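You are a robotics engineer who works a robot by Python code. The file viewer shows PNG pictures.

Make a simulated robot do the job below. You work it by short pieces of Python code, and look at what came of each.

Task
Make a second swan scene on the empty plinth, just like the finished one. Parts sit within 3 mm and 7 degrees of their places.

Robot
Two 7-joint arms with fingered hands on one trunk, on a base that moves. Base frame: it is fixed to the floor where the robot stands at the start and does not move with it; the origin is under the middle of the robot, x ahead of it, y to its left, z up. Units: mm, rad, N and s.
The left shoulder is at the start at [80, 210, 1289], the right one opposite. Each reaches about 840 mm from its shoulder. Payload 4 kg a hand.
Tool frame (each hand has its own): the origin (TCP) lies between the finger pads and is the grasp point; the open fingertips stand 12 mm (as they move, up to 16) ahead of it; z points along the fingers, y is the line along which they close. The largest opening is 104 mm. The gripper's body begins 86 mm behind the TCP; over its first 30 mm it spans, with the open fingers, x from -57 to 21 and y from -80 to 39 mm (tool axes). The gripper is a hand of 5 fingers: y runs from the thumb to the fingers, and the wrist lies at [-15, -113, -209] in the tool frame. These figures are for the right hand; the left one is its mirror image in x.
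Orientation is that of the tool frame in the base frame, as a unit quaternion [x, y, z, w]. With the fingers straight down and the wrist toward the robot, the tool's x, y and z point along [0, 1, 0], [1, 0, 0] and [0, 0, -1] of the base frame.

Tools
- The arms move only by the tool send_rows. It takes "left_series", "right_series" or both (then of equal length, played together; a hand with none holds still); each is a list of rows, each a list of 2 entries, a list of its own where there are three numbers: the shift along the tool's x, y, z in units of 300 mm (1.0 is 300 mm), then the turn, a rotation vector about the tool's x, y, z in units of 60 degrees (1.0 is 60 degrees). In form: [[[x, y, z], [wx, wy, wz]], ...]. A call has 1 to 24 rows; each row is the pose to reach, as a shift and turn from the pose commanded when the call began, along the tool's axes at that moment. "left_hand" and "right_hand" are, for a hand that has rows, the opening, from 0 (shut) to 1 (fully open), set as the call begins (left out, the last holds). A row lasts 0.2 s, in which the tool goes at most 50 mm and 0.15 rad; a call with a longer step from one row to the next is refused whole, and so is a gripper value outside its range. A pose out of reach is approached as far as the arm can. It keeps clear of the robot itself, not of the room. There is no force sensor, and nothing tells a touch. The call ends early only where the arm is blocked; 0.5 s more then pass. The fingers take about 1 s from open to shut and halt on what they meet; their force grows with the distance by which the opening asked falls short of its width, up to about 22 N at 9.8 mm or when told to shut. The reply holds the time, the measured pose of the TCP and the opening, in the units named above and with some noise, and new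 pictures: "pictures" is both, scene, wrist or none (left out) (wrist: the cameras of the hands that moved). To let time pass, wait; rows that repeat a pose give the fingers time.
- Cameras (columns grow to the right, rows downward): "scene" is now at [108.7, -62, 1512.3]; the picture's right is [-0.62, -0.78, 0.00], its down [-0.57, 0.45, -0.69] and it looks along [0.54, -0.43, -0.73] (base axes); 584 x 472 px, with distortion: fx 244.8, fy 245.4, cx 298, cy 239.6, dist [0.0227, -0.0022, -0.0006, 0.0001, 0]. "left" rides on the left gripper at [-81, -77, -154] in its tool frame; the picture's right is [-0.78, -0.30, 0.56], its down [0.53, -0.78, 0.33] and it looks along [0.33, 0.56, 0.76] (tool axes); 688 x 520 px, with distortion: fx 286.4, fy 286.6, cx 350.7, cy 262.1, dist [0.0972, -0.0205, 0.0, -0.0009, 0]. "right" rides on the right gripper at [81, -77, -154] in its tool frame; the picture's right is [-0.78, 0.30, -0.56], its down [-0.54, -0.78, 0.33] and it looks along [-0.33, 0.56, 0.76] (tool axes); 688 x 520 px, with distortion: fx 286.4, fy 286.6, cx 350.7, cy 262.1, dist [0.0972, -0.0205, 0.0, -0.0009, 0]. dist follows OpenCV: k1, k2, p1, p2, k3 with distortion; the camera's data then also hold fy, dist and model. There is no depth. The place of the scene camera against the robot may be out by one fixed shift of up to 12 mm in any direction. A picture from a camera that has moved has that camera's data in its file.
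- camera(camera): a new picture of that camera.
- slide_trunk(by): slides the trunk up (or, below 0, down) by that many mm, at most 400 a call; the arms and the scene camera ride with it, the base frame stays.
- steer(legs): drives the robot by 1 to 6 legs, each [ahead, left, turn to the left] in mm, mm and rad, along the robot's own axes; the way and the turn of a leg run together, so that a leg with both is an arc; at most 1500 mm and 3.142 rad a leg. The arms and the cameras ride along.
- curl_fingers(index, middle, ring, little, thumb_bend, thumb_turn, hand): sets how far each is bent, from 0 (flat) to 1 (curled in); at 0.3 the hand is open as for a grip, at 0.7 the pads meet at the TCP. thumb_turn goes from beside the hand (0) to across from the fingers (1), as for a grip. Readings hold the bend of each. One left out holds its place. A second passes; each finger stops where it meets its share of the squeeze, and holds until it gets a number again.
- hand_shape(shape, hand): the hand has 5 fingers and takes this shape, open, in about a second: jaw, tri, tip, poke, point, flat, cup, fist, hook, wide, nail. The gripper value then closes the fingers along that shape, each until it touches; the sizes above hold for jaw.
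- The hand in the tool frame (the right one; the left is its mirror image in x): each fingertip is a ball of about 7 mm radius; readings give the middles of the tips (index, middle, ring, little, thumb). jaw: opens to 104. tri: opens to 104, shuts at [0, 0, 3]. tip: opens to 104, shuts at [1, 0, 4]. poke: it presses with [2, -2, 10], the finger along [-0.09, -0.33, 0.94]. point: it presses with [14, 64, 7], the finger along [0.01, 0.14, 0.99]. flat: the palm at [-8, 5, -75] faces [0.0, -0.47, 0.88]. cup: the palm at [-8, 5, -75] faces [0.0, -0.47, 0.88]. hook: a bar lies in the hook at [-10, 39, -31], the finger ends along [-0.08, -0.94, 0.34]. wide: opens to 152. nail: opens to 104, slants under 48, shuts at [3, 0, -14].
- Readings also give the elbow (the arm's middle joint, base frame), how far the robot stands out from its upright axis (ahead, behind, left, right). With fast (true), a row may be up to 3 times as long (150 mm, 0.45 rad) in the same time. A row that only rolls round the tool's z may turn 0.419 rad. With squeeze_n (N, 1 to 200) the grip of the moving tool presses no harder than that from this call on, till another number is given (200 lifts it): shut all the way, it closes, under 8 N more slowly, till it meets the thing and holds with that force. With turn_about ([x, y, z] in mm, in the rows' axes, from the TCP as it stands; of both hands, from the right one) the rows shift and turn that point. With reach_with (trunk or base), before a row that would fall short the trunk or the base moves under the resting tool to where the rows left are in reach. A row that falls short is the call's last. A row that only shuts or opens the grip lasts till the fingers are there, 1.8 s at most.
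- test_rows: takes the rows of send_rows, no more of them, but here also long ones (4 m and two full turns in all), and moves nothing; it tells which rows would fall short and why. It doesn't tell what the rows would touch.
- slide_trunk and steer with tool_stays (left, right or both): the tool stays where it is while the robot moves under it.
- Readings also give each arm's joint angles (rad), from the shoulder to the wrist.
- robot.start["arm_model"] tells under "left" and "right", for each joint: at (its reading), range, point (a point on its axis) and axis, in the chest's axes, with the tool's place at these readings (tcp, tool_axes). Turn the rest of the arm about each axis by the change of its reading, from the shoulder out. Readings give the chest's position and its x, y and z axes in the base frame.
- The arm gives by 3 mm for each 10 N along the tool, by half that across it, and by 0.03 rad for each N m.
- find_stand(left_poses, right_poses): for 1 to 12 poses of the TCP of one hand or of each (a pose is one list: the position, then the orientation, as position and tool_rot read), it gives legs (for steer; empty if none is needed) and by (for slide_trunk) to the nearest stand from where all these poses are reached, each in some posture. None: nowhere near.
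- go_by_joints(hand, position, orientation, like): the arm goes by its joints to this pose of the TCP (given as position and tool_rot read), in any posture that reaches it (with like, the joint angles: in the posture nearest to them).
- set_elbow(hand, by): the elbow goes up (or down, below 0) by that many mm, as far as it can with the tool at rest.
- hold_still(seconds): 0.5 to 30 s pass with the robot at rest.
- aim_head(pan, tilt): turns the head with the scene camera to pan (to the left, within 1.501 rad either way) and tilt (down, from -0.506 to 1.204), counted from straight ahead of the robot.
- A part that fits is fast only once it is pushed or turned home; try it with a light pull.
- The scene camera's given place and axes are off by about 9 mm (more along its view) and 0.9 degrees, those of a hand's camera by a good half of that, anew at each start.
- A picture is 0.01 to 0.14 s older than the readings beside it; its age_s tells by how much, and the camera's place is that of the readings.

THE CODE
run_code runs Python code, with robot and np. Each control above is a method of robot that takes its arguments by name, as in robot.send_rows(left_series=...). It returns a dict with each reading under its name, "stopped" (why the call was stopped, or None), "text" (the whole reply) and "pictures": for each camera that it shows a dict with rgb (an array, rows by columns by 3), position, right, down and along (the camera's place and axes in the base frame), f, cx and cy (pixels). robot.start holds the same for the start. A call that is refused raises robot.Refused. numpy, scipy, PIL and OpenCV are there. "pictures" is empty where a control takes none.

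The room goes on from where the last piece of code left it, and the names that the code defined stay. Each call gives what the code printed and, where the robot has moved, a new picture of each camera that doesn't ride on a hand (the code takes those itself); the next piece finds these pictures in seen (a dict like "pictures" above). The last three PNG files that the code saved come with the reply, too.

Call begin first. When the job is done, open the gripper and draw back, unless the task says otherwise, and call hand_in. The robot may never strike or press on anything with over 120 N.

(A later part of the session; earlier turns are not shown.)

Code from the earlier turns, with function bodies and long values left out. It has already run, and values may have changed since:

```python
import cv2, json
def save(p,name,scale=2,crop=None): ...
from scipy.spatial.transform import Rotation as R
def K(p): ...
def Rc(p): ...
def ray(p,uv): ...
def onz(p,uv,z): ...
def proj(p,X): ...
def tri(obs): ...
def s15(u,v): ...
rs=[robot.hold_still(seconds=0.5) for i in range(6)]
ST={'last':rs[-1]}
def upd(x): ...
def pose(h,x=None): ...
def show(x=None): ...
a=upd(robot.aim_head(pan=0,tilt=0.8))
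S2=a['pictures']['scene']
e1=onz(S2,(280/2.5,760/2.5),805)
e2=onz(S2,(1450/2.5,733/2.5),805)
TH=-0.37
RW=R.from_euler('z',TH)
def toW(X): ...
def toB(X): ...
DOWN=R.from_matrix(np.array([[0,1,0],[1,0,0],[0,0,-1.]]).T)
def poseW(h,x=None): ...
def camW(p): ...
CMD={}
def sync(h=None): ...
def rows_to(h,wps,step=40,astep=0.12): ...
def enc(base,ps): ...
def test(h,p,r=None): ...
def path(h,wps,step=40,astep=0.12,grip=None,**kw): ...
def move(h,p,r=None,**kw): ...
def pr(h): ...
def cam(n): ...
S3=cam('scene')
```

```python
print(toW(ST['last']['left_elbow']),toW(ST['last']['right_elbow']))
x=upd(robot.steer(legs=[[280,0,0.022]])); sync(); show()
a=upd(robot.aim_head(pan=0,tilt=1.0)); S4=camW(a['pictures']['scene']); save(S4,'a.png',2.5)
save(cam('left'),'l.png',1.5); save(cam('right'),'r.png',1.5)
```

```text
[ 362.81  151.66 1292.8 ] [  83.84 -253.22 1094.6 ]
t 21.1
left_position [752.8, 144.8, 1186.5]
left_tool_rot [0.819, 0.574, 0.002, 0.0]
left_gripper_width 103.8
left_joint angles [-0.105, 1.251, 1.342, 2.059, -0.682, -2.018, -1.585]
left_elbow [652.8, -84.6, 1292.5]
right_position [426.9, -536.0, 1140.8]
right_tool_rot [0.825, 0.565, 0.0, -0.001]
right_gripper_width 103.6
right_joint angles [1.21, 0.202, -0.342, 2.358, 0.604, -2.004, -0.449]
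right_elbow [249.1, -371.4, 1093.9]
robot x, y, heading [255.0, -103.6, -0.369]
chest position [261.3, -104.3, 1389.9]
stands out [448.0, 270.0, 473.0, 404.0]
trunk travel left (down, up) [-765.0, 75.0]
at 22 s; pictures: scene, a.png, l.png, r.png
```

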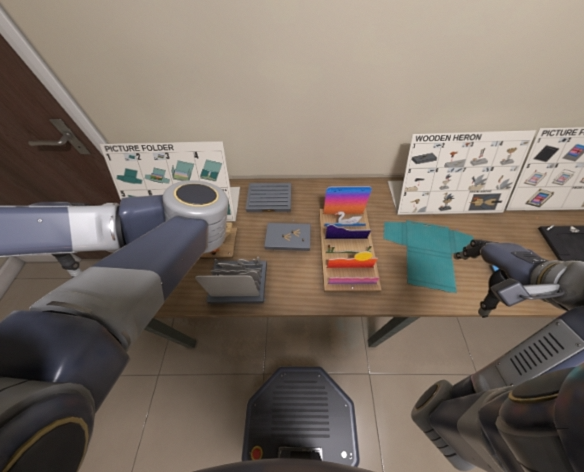

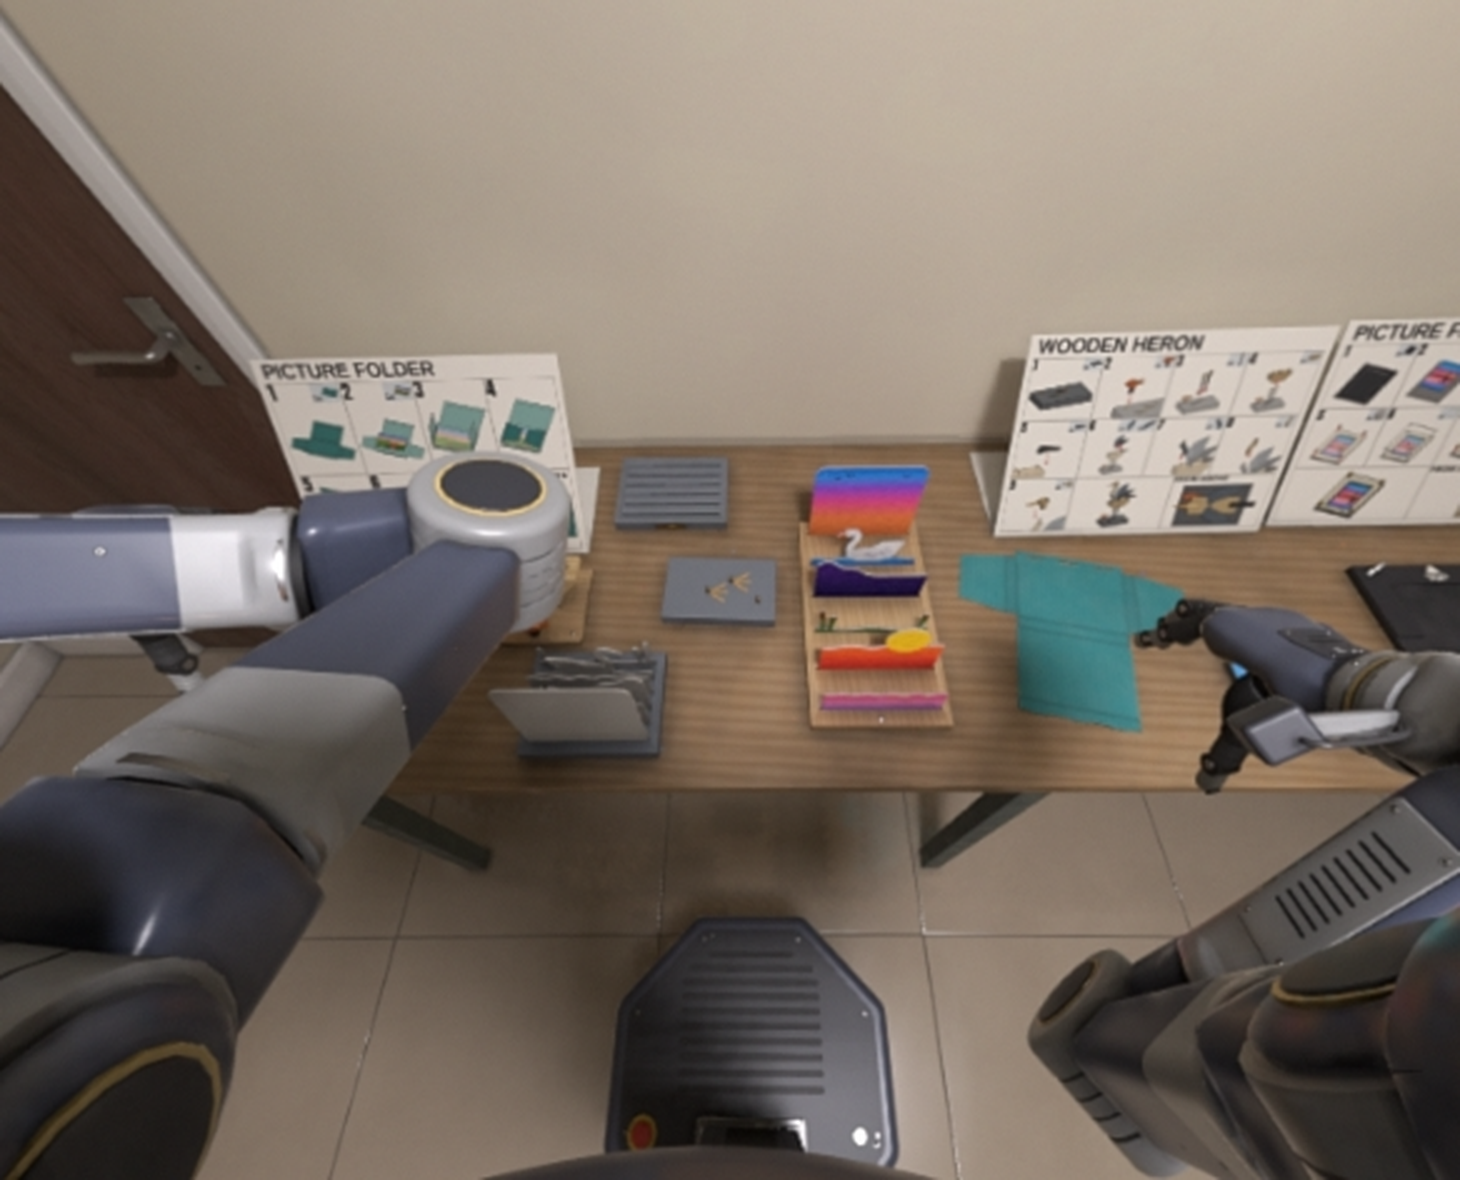

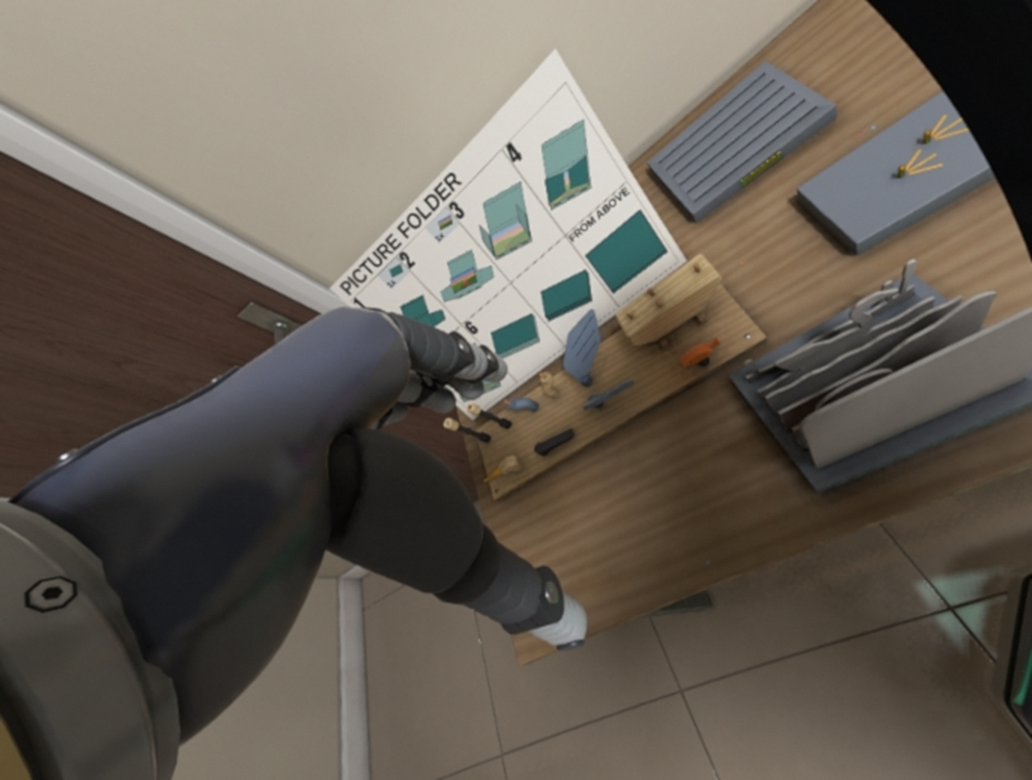

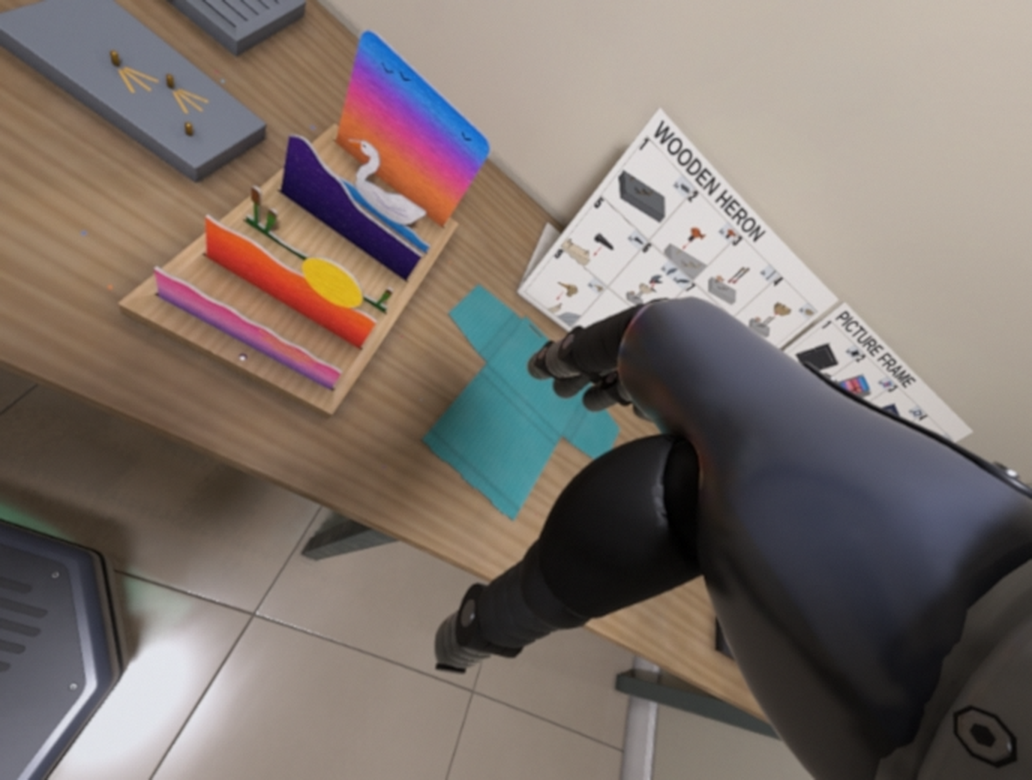

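```python
from scipy.optimize import least_squares
AM=robot.start['arm_model']
def chestW(x=None):
    x=x or ST['last']; M=np.array(x['chest axes']).T
    return toW(np.array(x['chest position'])),RW.inv()*R.from_matrix(M)
def fk(h,q,ch=None):
    m=AM[h]; Rm=np.eye(3); t=np.zeros(3); pts=[]
    for i in range(7):
        a=np.array(m['axis'][i]);a/=np.linalg.norm(a);p=np.array(m['point'][i])
        pts.append(Rm@p+t)
        Ri=cv2.Rodrigues(a*(q[i]-m['at'][i]))[0]
        t=t+Rm@(p-Ri@p); Rm=Rm@Ri
    tcp=Rm@np.array(m['tcp'])+t; Rt=Rm@np.array(m['tool_axes']).T
    cp,cr=ch or chestW(); C=cr.as_matrix()
    return cp+C@tcp,R.from_matrix(C@Rt),np.array(pts)@C.T+cp
for h in ['left','right']:
    p,r,pts=fk(h,ST['last'][h+'_joint angles']); print(p,poseW(h)[0],np.degrees((r.inv()*poseW(h)[1]).magnitude()))
def ik(h,p,r,q0,ch=None,w=0.5):
    rg=np.array(AM[h]['range']); q0=np.clip(q0,rg[:,0]+0.021,rg[:,1]-0.021); ch=ch or chestW()
    def f(q):
        pp,rr,_=fk(h,q,ch); return np.r_[pp-p,(r.inv()*rr).as_rotvec()*300,w*(q-q0)]
    s=least_squares(f,q0,bounds=(rg[:,0]+0.02,rg[:,1]-0.02),max_nfev=60)
    return s.x,np.linalg.norm(s.fun[:6])
CAMP={'left':np.array([-81,-77,-154.]),'right':np.array([81,-77,-154.])}
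def ori(yaw=0,pitch=0,roll=0):
    # yaw about z (left +), pitch: fingers forward +, roll: fingers to the left +
    return R.from_euler('z',yaw,degrees=True)*R.from_euler('y',-pitch,degrees=True)*R.from_euler('x',roll,degrees=True)*DOWN
for n,uv in dict(mFL=(519,748),mFR=(660,748),mBR=(667,652),pFL=(616,521),pFR=(727,521),pBR=(727,458),rFL=(811,722),rFR=(952,722),rBL=(799,522)).items(): print(n,onz(S4,np.array(uv)/2.5,825))
print('wall',onz(S4,(300,178),810),'edge',onz(S4,(300,315),810),'leg',onz(S4,(932/2.5,865/2.5),0),onz(S4,(485/2.5,865/2.5),0))
print(chestW()[0])
```

```text
[ 647.49  408.04 1187.62] [ 648.88  407.42 1186.7 ] 0.19550954040204602
[ 590.31 -343.   1143.1 ] [ 591.3  -345.35 1140.9 ] 0.14918979091233112
mFL [658.66 287.99 825.  ]
mFR [658.1  106.27 825.  ]
mBR [797.31 106.78 825.  ]
pFL [1036.28  205.76  825.  ]
pFR [1036.34   25.39  825.  ]
pBR [1178.14   27.51  825.  ]
rFL [693.18 -91.11 825.  ]
rFR [ 693.4  -277.33  825.  ]
rBL [1034.13  -91.63  825.  ]
wall [1225.94  -13.07  810.  ] edge [611.7   -9.99 810.  ] leg [ 652.64 -454.8     0.  ] [654.25 623.03   0.  ]
[ 280.51   -3.39 1390.3 ]
at 22 s; pictures: none, as the robot has not moved
```

```python
print(onz(S4,(300,448),300),onz(S4,(300,367),250))
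q=ST['last']['right_joint angles']
for yaw in [30,60,90,110]:
    qq,e=ik('right',np.array([700,-150,1080.]),ori(yaw),q); print(yaw,qq,e,fk('right',qq)[2][3]); q=qq
print(test('right',[700,-150,1080.],ori(90)))
```

```text
[225.01 -11.36 300.  ] [516.98 -13.27 250.  ]
30 [ 0.71  0.2  -0.75  2.07  0.4  -1.61 -0.31] 0.0011312105270105996 [ 383.31 -252.01 1093.62]
60 [ 0.73  0.37 -0.71  1.89  0.81 -1.73 -0.75] 0.0009948714490561643 [ 420.09 -285.82 1105.74]
90 [ 0.67  0.56 -0.71  1.66  1.08 -1.87 -1.13] 0.0008482403291707195 [ 465.79 -313.49 1128.8 ]
110 [ 0.6   0.68 -0.74  1.51  1.19 -1.98 -1.38] 0.0005375508012567251 [ 497.25 -322.91 1148.17]
every row is in reach
right fingertips at the last pose, as now bent (base frame): [[613.0, -335.0, 1078.0], [629.0, -341.0, 1077.0], [645.0, -347.0, 1081.0], [658.0, -354.0, 1100.0], [576.0, -447.0, 1079.0]]
at 22 s; pictures: scene
```

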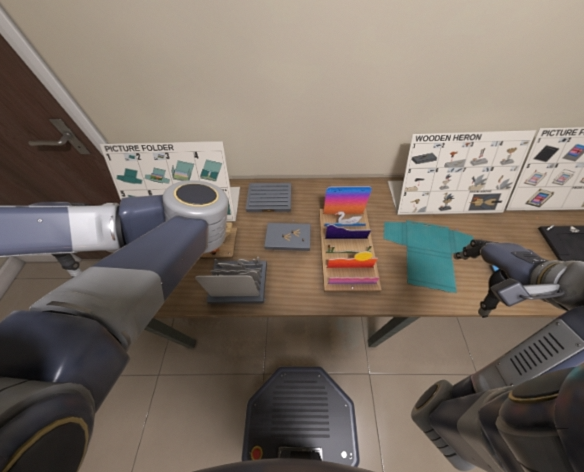

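```python
move('right',[700,-150,1120.],ori(95,25)); pr('right')
P1=cam('right'); save(P1,'r.png',2)
```

```text
right [ 697.84 -149.36 1120.2 ] rot vs DOWN(deg) [ 20.99 -18.94  93.61] cmd [ 700. -150. 1120.] w 103.6 q [0.81, 0.599, -0.709, 1.504, 1.555, -1.854, -1.283] chest z 1391.9
at 26 s; pictures: scene, r.png
```

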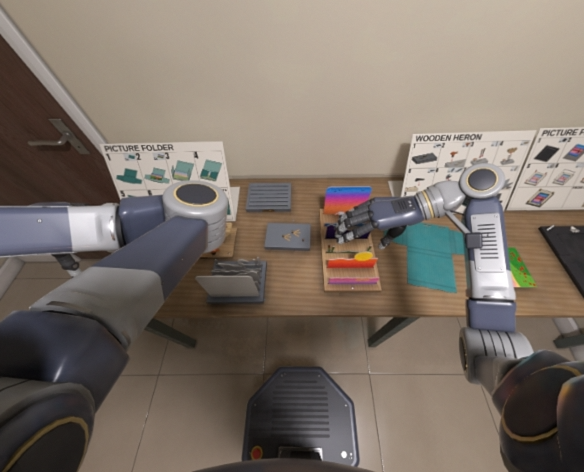

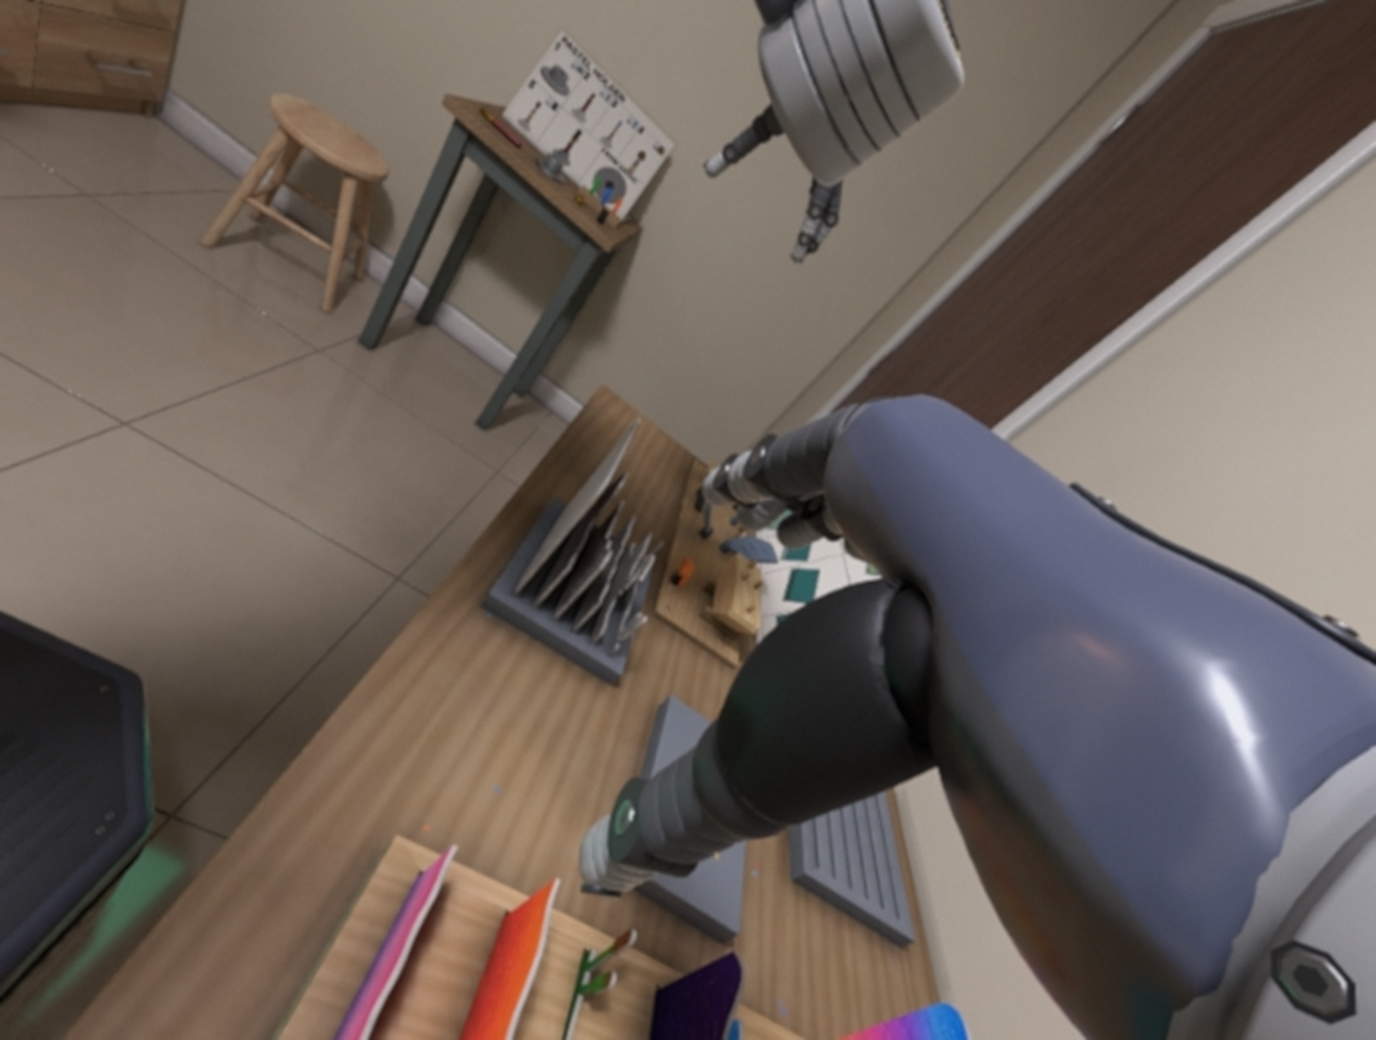

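```python
def gbj(h,p,r,like=None):
    kw={} if like is None else dict(like=[float(v) for v in like])
    x=upd(robot.go_by_joints(hand=h,position=toB(np.array(p,float)).tolist(),orientation=(RW*r).as_quat().tolist(),**kw))
    pp,rr=poseW(h)
    if np.linalg.norm(pp-p)<6 and (rr.inv()*r).magnitude()<0.04: CMD[h]=(np.array(p,float),r)
    else: print('gbj off',x['text'][:300]); sync(h)
    return x
qq,e=ik('left',np.array([600,400,1150.]),ori(-10,15),[1.213, 0.208, -0.344, 2.356, 0.607, -2.0, -0.443]);print(qq,e,fk('left',qq)[2][3])
gbj('left',[600,400,1150.],ori(-10,15),qq); pr('left'); print(toW(ST['last']['left_elbow']))
```

```text
[ 1.38  0.24 -0.16  2.12  1.   -1.89 -0.81] 0.001020942180430033 [ 365.37  261.12 1095.82]
Traceback (most recent call last):
  File "code11", line 10, in <module>
    gbj('left',[600,400,1150.],ori(-10,15),qq); pr('left'); print(toW(ST['last']['left_elbow']))
    ~~~^^^^^^^^^^^^^^^^^^^^^^^^^^^^^^^^^^^^^^^
  File "code11", line 4, in gbj
    x=upd(robot.go_by_joints(hand=h,position=toB(np.array(p,float)).tolist(),orientation=(RW*r).as_quat().tolist(),**kw))
          ~~~~~~~~~~~~~~~~~~^^^^^^^^^^^^^^^^^^^^^^^^^^^^^^^^^^^^^^^^^^^^^^^^^^^^^^^^^^^^^^^^^^^^^^^^^^^^^^^^^^^^^^^^^^^^
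Refused: it found no way there; nothing moved
at 26 s; pictures: scene
```

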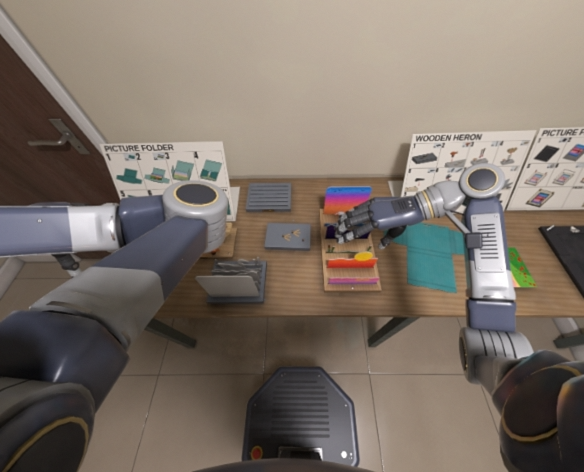

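```python
move('left',[700,400,1180.],ori(0,35)); pr('left'); print(toW(ST['last']['left_elbow']))
x=upd(robot.set_elbow(hand='left',by=-200)); print(x['text'][:200]); pr('left'); print(toW(ST['last']['left_elbow']))
```

```text
left [ 700.35  399.71 1179.8 ] rot vs DOWN(deg) [ -0.08 -34.92   0.27] cmd [ 700.  400. 1180.] w 103.8 q [-0.037, 1.442, 1.951, 2.103, -0.171, -1.991, -2.019] chest z 1388.1
[ 656.25  176.88 1357.1 ]
t: 29.2
left_position: [797.1, 119.5, 1179.6]
left_tool_rot: [0.786, 0.542, 0.168, 0.247]
left_gripper_width: 103.8
left_shape: jaw
left_bend: [0.3, 0.3, 0.3, 0.3, 0.3, 0.97]
left_fingertips: [[-6.0, 
left [ 699.95  399.66 1179.6 ] rot vs DOWN(deg) [ -0.11 -34.75   0.37] cmd [ 700.  400. 1180.] w 103.8 q [-0.206, 0.672, 1.571, 2.1, 0.581, -1.817, -1.213] chest z 1389.8
[ 537.54  146.39 1154.4 ]
at 29 s; pictures: scene
```

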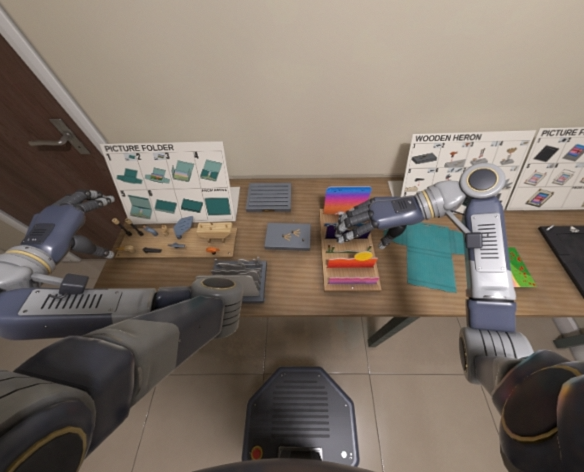

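```python
qq,e=ik('left',np.array([680,400,1150.]),ori(-10,25),[1.213, 0.208, -0.344, 2.0, 0.607, -1.7, -0.443]);print(qq,e,fk('left',qq)[2][3])
try:
    gbj('left',[680,400,1150.],ori(-10,25),qq)
except robot.Refused as ex:
    print(ex); x=upd(robot.set_elbow(hand='left',by=-100))
pr('left'); print(toW(ST['last']['left_elbow']))
```

```text
[ 1.27  0.24 -0.25  1.99  1.02 -1.58 -0.82] 0.0009274398652977323 [ 367.85  260.15 1093.81]
left [ 679.56  400.22 1149.3 ] rot vs DOWN(deg) [ -2.1  -24.77  -9.9 ] cmd [ 680.  400. 1150.] w 103.8 q [1.225, 0.241, -0.187, 1.988, 1.012, -1.593, -0.827] chest z 1389.8
[ 369.62  255.77 1094.6 ]
at 33 s; pictures: scene
```

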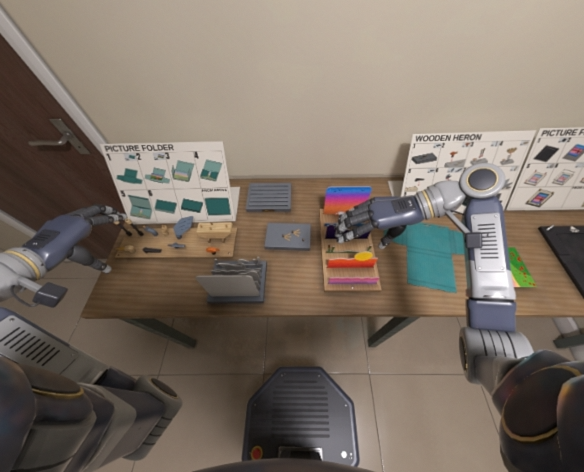

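```python
q0=np.array([0.71,0.2,-0.75,2.07,0.4,-1.61,-0.31])
for bu,bv,bz in [(480,100,1300),(480,100,1370),(480,30,1330),(500,150,1330)]:
    ch=(np.array([bu,bv,bz]),R.identity()); print(bu,bv,bz)
    for p in [(740,-185,860),(740,-185,1000),(1010,-185,960),(1010,-185,1060),(1055,115,860),(1160,115,960),(1160,115,1020)]:
        qq,e=ik('right',np.array(p,float),ori(0,0),q0,ch); print('  ',p,qq,round(e,1),fk('right',qq,ch)[2][3])
```

```text
480 100 1300
   (740, -185, 860) [ 0.88 -0.6   0.02  2.12  0.56 -1.14 -1.03] 0.0 [ 439.75   35.43 1064.35]
   (740, -185, 1000) [ 1.06 -0.36 -0.11  2.52  0.48 -1.73 -0.78] 0.0 [ 494.48   -0.74 1027.01]
   (1010, -185, 960) [ 0.72  0.44 -0.6   1.66  0.3  -1.37 -0.05] 0.0 [ 634.69 -191.5  1021.87]
   (1010, -185, 1060) [ 0.66  0.66 -0.52  1.76  0.39 -1.66  0.05] 0.0 [ 687.87 -221.15 1053.9 ]
   (1055, 115, 860) [-0.1   0.63 -0.74  1.08 -0.05 -1.11  0.84] 0.0 [ 724.13 -106.75 1050.14]
   (1160, 115, 960) [-0.18  1.03 -0.65  0.72  0.16 -1.11  0.67] 0.0 [ 805.02  -75.31 1133.01]
   (1160, 115, 1020) [-0.17  1.1  -0.62  0.8   0.19 -1.25  0.64] 0.0 [ 816.1   -76.27 1150.48]
480 100 1370
   (740, -185, 860) [ 0.84 -0.58  0.04  1.88  0.63 -0.95 -1.15] 0.0 [ 438.24   26.33 1129.77]
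   (740, -185, 1000) [ 0.95 -0.55 -0.01  2.34  0.51 -1.39 -0.93] 0.0 [ 455.89   32.8  1125.42]
   (1010, -185, 960) [ 0.75  0.33 -0.63  1.53  0.27 -1.16 -0.11] 0.0 [ 610.22 -173.59 1081.61]
   (1010, -185, 1060) [ 0.7   0.5  -0.58  1.7   0.32 -1.46 -0.02] 0.0 [ 648.78 -200.47 1099.02]
   (1055, 115, 860) [-0.15  0.62 -0.75  0.85 -0.1  -0.9   0.94] 0.0 [ 720.44  -97.79 1117.95]
   (1160, 115, 960) [-0.23  0.99 -0.68  0.53  0.15 -0.9   0.72] 0.0 [ 797.43  -66.43 1194.2 ]
   (1160, 115, 1020) [-0.19  1.02 -0.65  0.7   0.16 -1.08  0.68] 0.0 [ 803.5   -74.66 1200.92]
480 30 1330
   (740, -185, 860) [ 0.62 -0.78 -0.1   2.07  0.38 -0.78 -0.77] 0.0 [ 373.82  -49.32 1130.72]
   (740, -185, 1000) [ 0.69 -0.76 -0.21  2.54  0.21 -1.24 -0.59] 0.0 [ 385.52  -40.85 1126.02]
   (1010, -185, 960) [ 0.6   0.36 -0.68  1.66  0.16 -1.29  0.13] 0.0 [ 626.18 -240.99 1044.4 ]
   (1010, -185, 1060) [ 0.53  0.57 -0.6   1.79  0.25 -1.6   0.2 ] 0.0 [ 680.89 -263.81 1069.76]
   (1055, 115, 860) [-0.33  0.76 -0.75  0.77 -0.06 -1.01  1.04] 0.0 [ 748.   -127.49 1103.51]
   (1160, 115, 960) [-0.41  1.17 -0.72  0.33  0.21 -0.92  0.81] 0.0 [ 810.76  -84.17 1198.82]
   (1160, 115, 1020) [-0.36  1.2  -0.68  0.49  0.2  -1.1   0.76] 0.0 [ 817.92  -93.89 1206.38]
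500 150 1330
   (740, -185, 860) [ 1.04 -0.47  0.12  1.96  0.67 -1.26 -1.27] 0.0 [ 503.32   74.15 1071.14]
   (740, -185, 1000) [ 1.21 -0.29  0.03  2.36  0.62 -1.78 -1.01] 0.0 [ 541.44   39.31 1048.5 ]
   (1010, -185, 960) [ 0.86  0.37 -0.56  1.62  0.36 -1.31 -0.24] 0.0 [ 630.55 -135.97 1044.73]
   (1010, -185, 1060) [ 0.8   0.57 -0.5   1.75  0.43 -1.6  -0.12] 0.0 [ 673.88 -172.23 1069.21]
   (1055, 115, 860) [ 0.07  0.48 -0.77  1.19 -0.09 -1.04  0.75] 0.0 [ 702.63  -82.14 1058.02]
   (1160, 115, 960) [-0.04  0.87 -0.65  0.91  0.13 -1.11  0.61] 0.0 [ 796.94  -61.58 1124.88]
   (1160, 115, 1020) [-0.03  0.94 -0.62  1.01  0.16 -1.27  0.58] 0.0 [ 810.18  -62.92 1140.01]
at 33 s; pictures: none, as the robot has not moved
```

```python
x=upd(robot.steer(legs=[[210,85,0]])); sync(); pr('left'); pr('right'); print(chestW()[0],x['robot x, y, heading'])
a=upd(robot.aim_head(pan=0,tilt=1.0)); S5=camW(a['pictures']['scene']); save(S5,'a.png',2.5)
P2=cam('right'); save(P2,'r.png',2)
```

```text
left [ 890.39  484.68 1148.9 ] rot vs DOWN(deg) [ -2.1  -24.76  -9.79] cmd [ 890.39  484.68 1148.9 ] w 103.8 q [1.225, 0.241, -0.185, 1.99, 1.014, -1.595, -0.827] chest z 1389.3
right [ 909.48  -63.41 1119.2 ] rot vs DOWN(deg) [ 20.96 -18.75  93.52] cmd [ 909.48  -63.41 1119.2 ] w 103.6 q [0.81, 0.6, -0.707, 1.503, 1.555, -1.85, -1.281] chest z 1389.3
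[ 490.9    81.64 1389.3 ] [484.1, -100.4, -0.369]
at 36 s; pictures: scene, a.png, r.png
```

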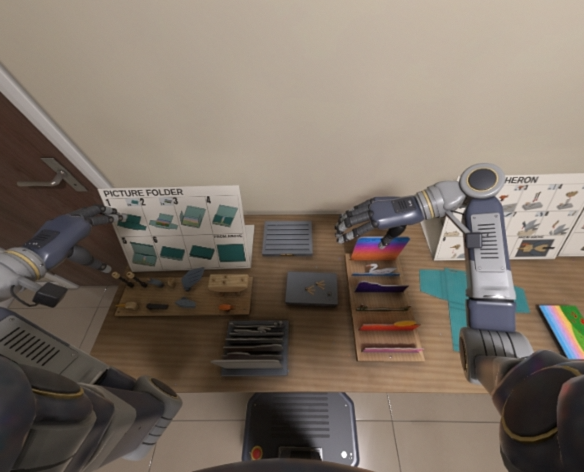

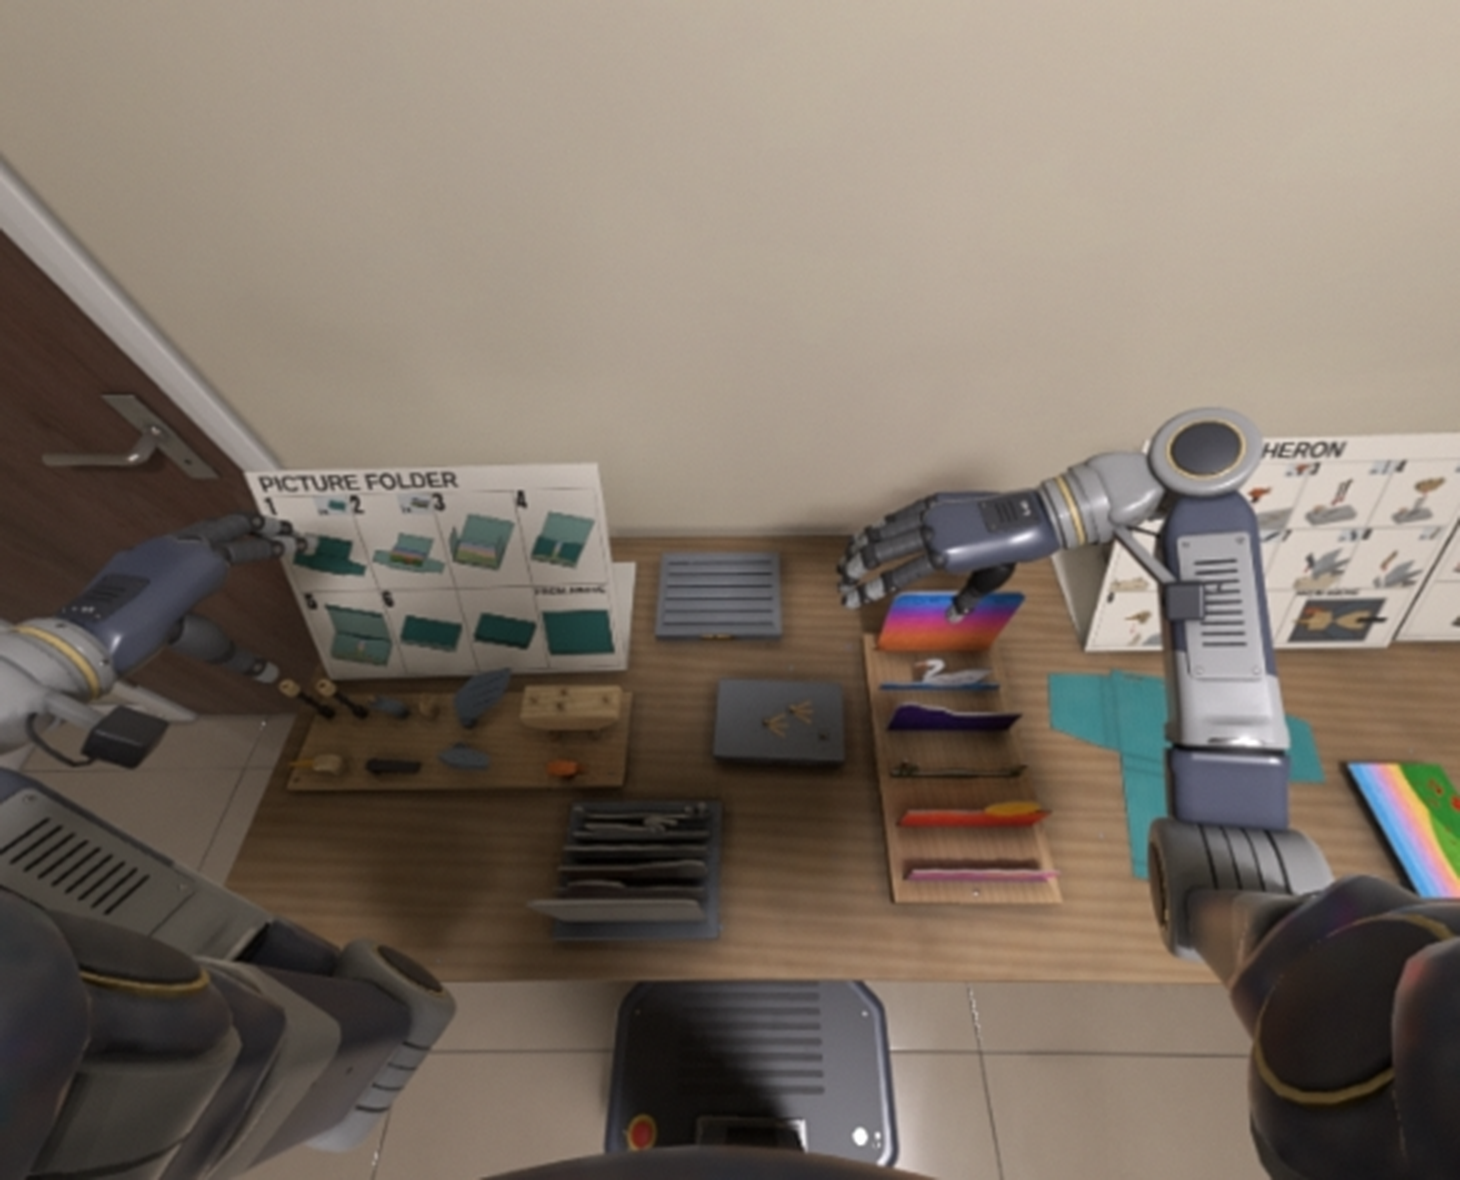

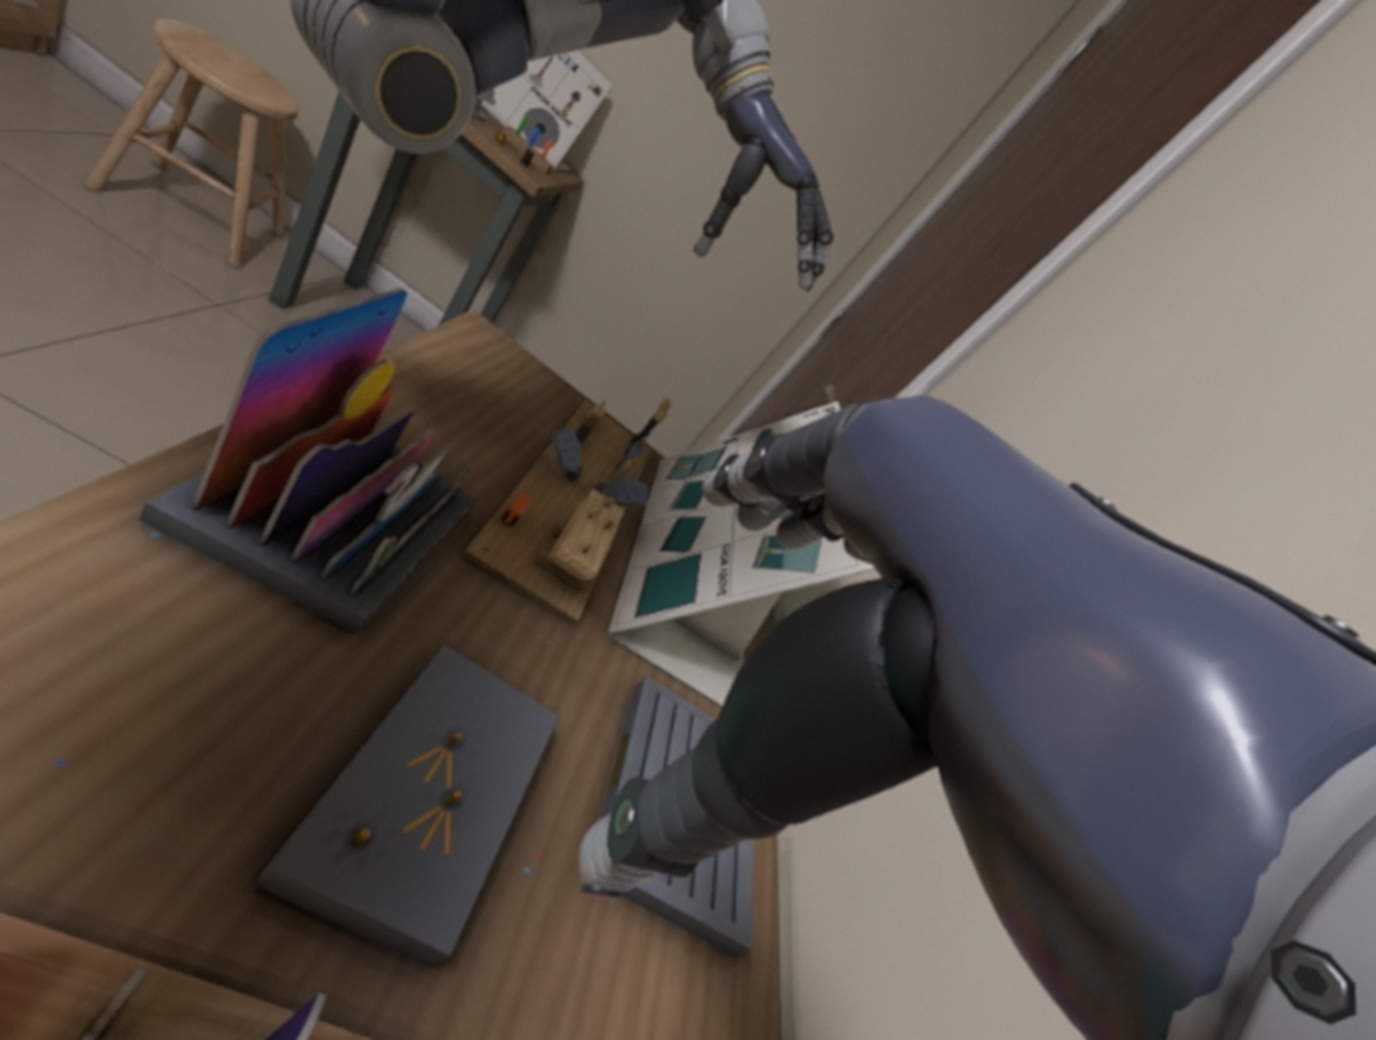

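```python
def campose(h,p,r):
    b={'right':np.array([[-0.78,0.30,-0.56],[-0.54,-0.78,0.33],[-0.33,0.56,0.76]]),'left':np.array([[-0.78,-0.30,0.56],[0.53,-0.78,0.33],[0.33,0.56,0.76]])}[h]
    return dict(position=np.array(p,float)+r.apply(CAMP[h]),right=r.apply(b[0]),down=r.apply(b[1]),along=r.apply(b[2]),f=286.4,fy=286.6,cx=350.7,cy=262.1,dist=np.array([0.0972,-0.0205,0,-0.0009,0]))
q=ST['last']['right_joint angles']
for p,o in [((950,150,1060),(100,25)),((980,250,1050),(110,35)),((980,300,1040),(110,45)),((1000,300,1040),(120,40))]:
    r=ori(*o); qq,e=ik('right',np.array(p,float),r,q); c=campose('right',p,r)
    print(p,o,qq,round(e,1),c['position'],proj(c,[[680,120,970],[680,280,970],[797,107,825],[797,288,825]]).round().tolist(), fk('right',qq)[2][[3,5]])
```

```text
(950, 150, 1060) (100, 25) [ 0.22  0.69 -0.78  1.17  1.5  -1.35 -1.32] 0.0 [ 893.65    3.11 1167.03] [[-203.0, 129.0], [99.0, 117.0], [-26.0, 410.0], [166.0, 280.0]] [[ 740.81 -182.31 1149.48]
 [ 998.08  -35.71 1201.68]]
(980, 250, 1050) (110, 35) [-0.24  0.99 -0.57  0.4   1.77 -1.4  -1.77] 0.0 [ 955.67   80.02 1131.98] [[1648.0, 584.0], [-8.0, 114.0], [-63.0, 409.0], [63.0, 333.0]] [[ 805.27  -82.72 1210.34]
 [1067.01   55.06 1156.3 ]]
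(980, 300, 1040) (110, 45) [-0.4   1.07 -0.39  0.05  1.86 -1.41 -2.01] 14.9 [ 959.75  118.81 1094.45] [[3604652.0, 902116.0], [-151.0, 99.0], [877416.0, -336892.0], [-74.0, 405.0]] [[ 805.72  -36.33 1229.81]
 [1056.28   84.88 1116.11]]
(1000, 300, 1040) (120, 40) [-0.4   1.14 -0.41  0.05  1.73 -1.47 -1.98] 48.8 [1008.84  122.69 1108.48] [[3835.0, 1446.0], [-28.0, 101.0], [3668.0, -484.0], [4.0, 340.0]] [[ 814.81  -31.88 1247.09]
 [1070.88   93.56 1151.7 ]]
at 36 s; pictures: none, as the robot has not moved
```

```python
rng=np.random.default_rng(0)
def campix(c,X):
    Y=(np.atleast_2d(X)-c['position'])@Rc(c); return np.c_[c['cx']+c['f']*Y[:,0]/Y[:,2],c['cy']+c['f']*Y[:,1]/Y[:,2]],Y[:,2]
T=np.array([[680,120,970],[680,280,970],[797,107,810],[797,288,810]],float)
ch=chestW(); q0=np.array(ST['last']['right_joint angles']); rg=np.array(AM['right']['range'])
def cost(q):
    p,r,pts=fk('right',q,ch); c=campose('right',p,r); uv,d=campix(c,T)
    res=[(c['position']-[1000,130,1080])*[0.3,0.1,0.2], np.maximum(0,40-uv[:,0]),np.maximum(0,uv[:,0]-290),np.maximum(0,40-uv[:,1]),np.maximum(0,uv[:,1]-480),np.maximum(0,100-d)*3,
         [max(0,1040-p[2])*2,max(0,p[0]-1060)*2,max(0,pts[5][0]-1100)*2],(q-q0)*5]
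    return np.concatenate(res)
s=least_squares(cost,q0,bounds=(rg[:,0]+0.05,rg[:,1]-0.05))
p,r,pts=fk('right',s.x); c=campose('right',p,r); print(s.x,p,(r*DOWN.inv()).as_euler('ZYX',degrees=True),c['position'],proj(c,T),pts[[3,5]])
PV,RV=p,r
print(test('right',p,r))
```

```text
[-0.28  1.11 -0.68  0.24  1.64 -1.8  -2.39] [ 935.46  197.21 1039.83] [158.04 -23.72 -21.65] [ 993.68   31.29 1112.54] [[170.99  56.56]
 [290.29 170.01]
 [ 11.42 240.32]
 [212.53 293.04]] [[ 822.96  -67.11 1241.95]
 [1082.79   69.67 1177.28]]
every row is in reach
right fingertips at the last pose, as now bent (base frame): [[899.0, -120.0, 1060.0], [911.0, -109.0, 1066.0], [924.0, -101.0, 1075.0], [937.0, -104.0, 1095.0], [982.0, -191.0, 1016.0]]
at 36 s; pictures: scene
```

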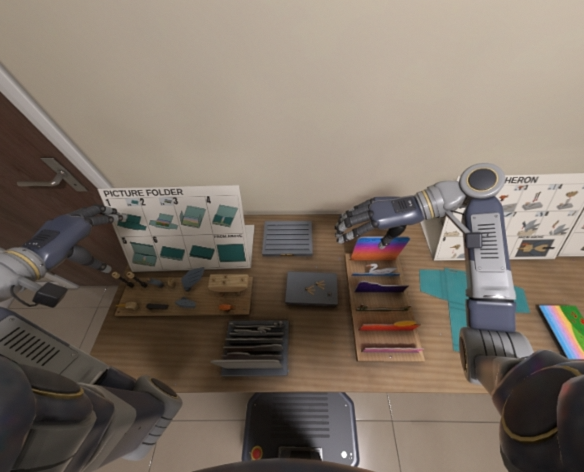

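```python
path('right',[(PV+[-15,-30,50],RV),(PV+[0,0,10],RV)],step=30,astep=0.09); pr('right')
P3=cam('right'); save(P3,'r.png',3.5,(0,20,380,380))
```

```text
right [ 936.13  198.88 1051.8 ] rot vs DOWN(deg) [ 25.58 -34.41 148.39] cmd [ 935.46  197.21 1049.83] w 103.6 q [-0.243, 1.1, -0.77, 0.339, 1.721, -1.792, -2.323] chest z 1391.6
at 40 s; pictures: scene, r.png
```

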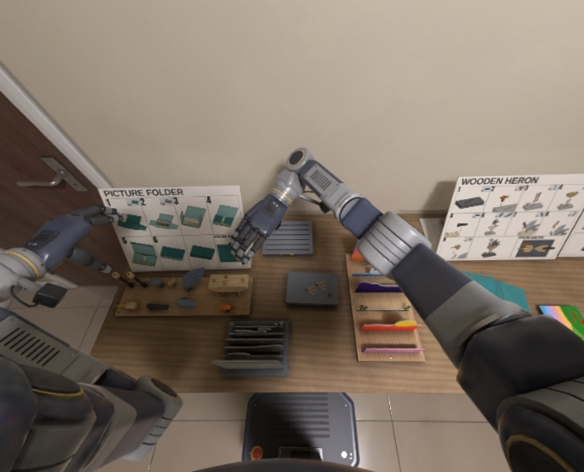

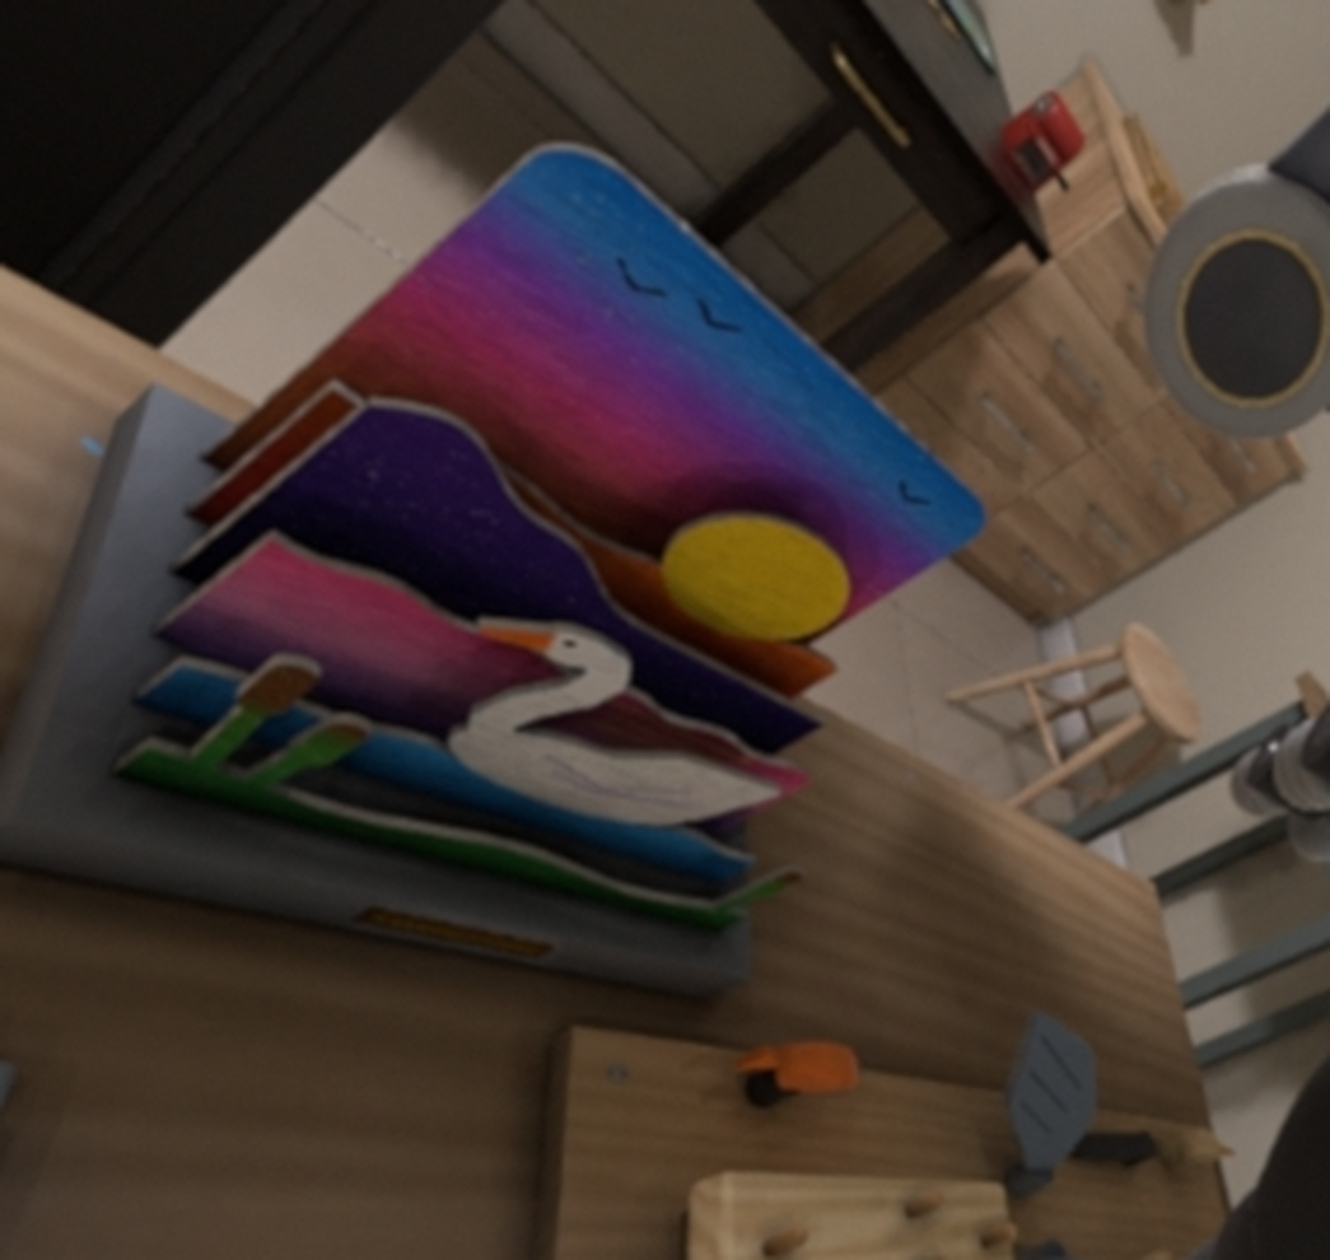

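```python
path('right',[(PV+[-15,-30,50],RV),([900,20,1100],ori(70,15)),([950,0,1060],ori(0,0))],step=35,astep=0.11); pr('right')
x=upd(robot.hand_shape(shape='tri',hand='right'))
move('right',[950,0,1050],ori(0,0),grip=0.15); pr('right'); print(ST['last']['right_fingertips'],ST['last']['right_bend'])
V=[]
def shot(h='right',n=1):
    x=upd(robot.hold_still(seconds=0.5))
    ps=[cam(h) for i in range(n)]; p=ps[-1]
    if n>1: p['rgb']=np.mean([np.asarray(q['rgb'],float) for q in ps],axis=0)
    p['tool']=poseW(h); p['hand']=h; p['tips']=x[h+'_fingertips']; p['cmd']=CMD[h]; V.append(p); return p
p=shot(); save(p,'r.png',2)
print(p['tool'][1].inv().apply(p['position']-p['tool'][0]), p['tool'][1].inv().apply(Rc(p).T))
a=cam('right')['rgb'].astype(float);b=cam('right')['rgb'].astype(float); print(np.std(a-b))
```

```text
right [ 948.67   -1.02 1061.8 ] rot vs DOWN(deg) [ 0.06 -0.32 -0.15] cmd [ 950.    0. 1060.] w 103.6 q [0.377, 0.325, -0.913, 1.925, -0.087, -1.566, 0.56] chest z 1389.9
right [ 946.73   -1.01 1052.9 ] rot vs DOWN(deg) [ 0.06 -0.32  0.01] cmd [ 950.    0. 1050.] w 63.5 q [0.391, 0.291, -0.918, 1.911, -0.106, -1.527, 0.548] chest z 1389.9
[[8.5, 35.9, 4.4], [-9.0, 40.2, 3.7], [-25.7, -7.9, -54.9], [-36.5, -8.8, -62.3], [-0.3, -39.7, 3.9]] [0.47, 0.45, 0.95, 0.96, 0.45, 0.99]
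[  81.74  -77.54 -153.55] [[-0.78  0.3  -0.56]
 [-0.54 -0.78  0.33]
 [-0.34  0.56  0.76]]
1.7958101302295306
at 49 s; pictures: scene, r.png
```

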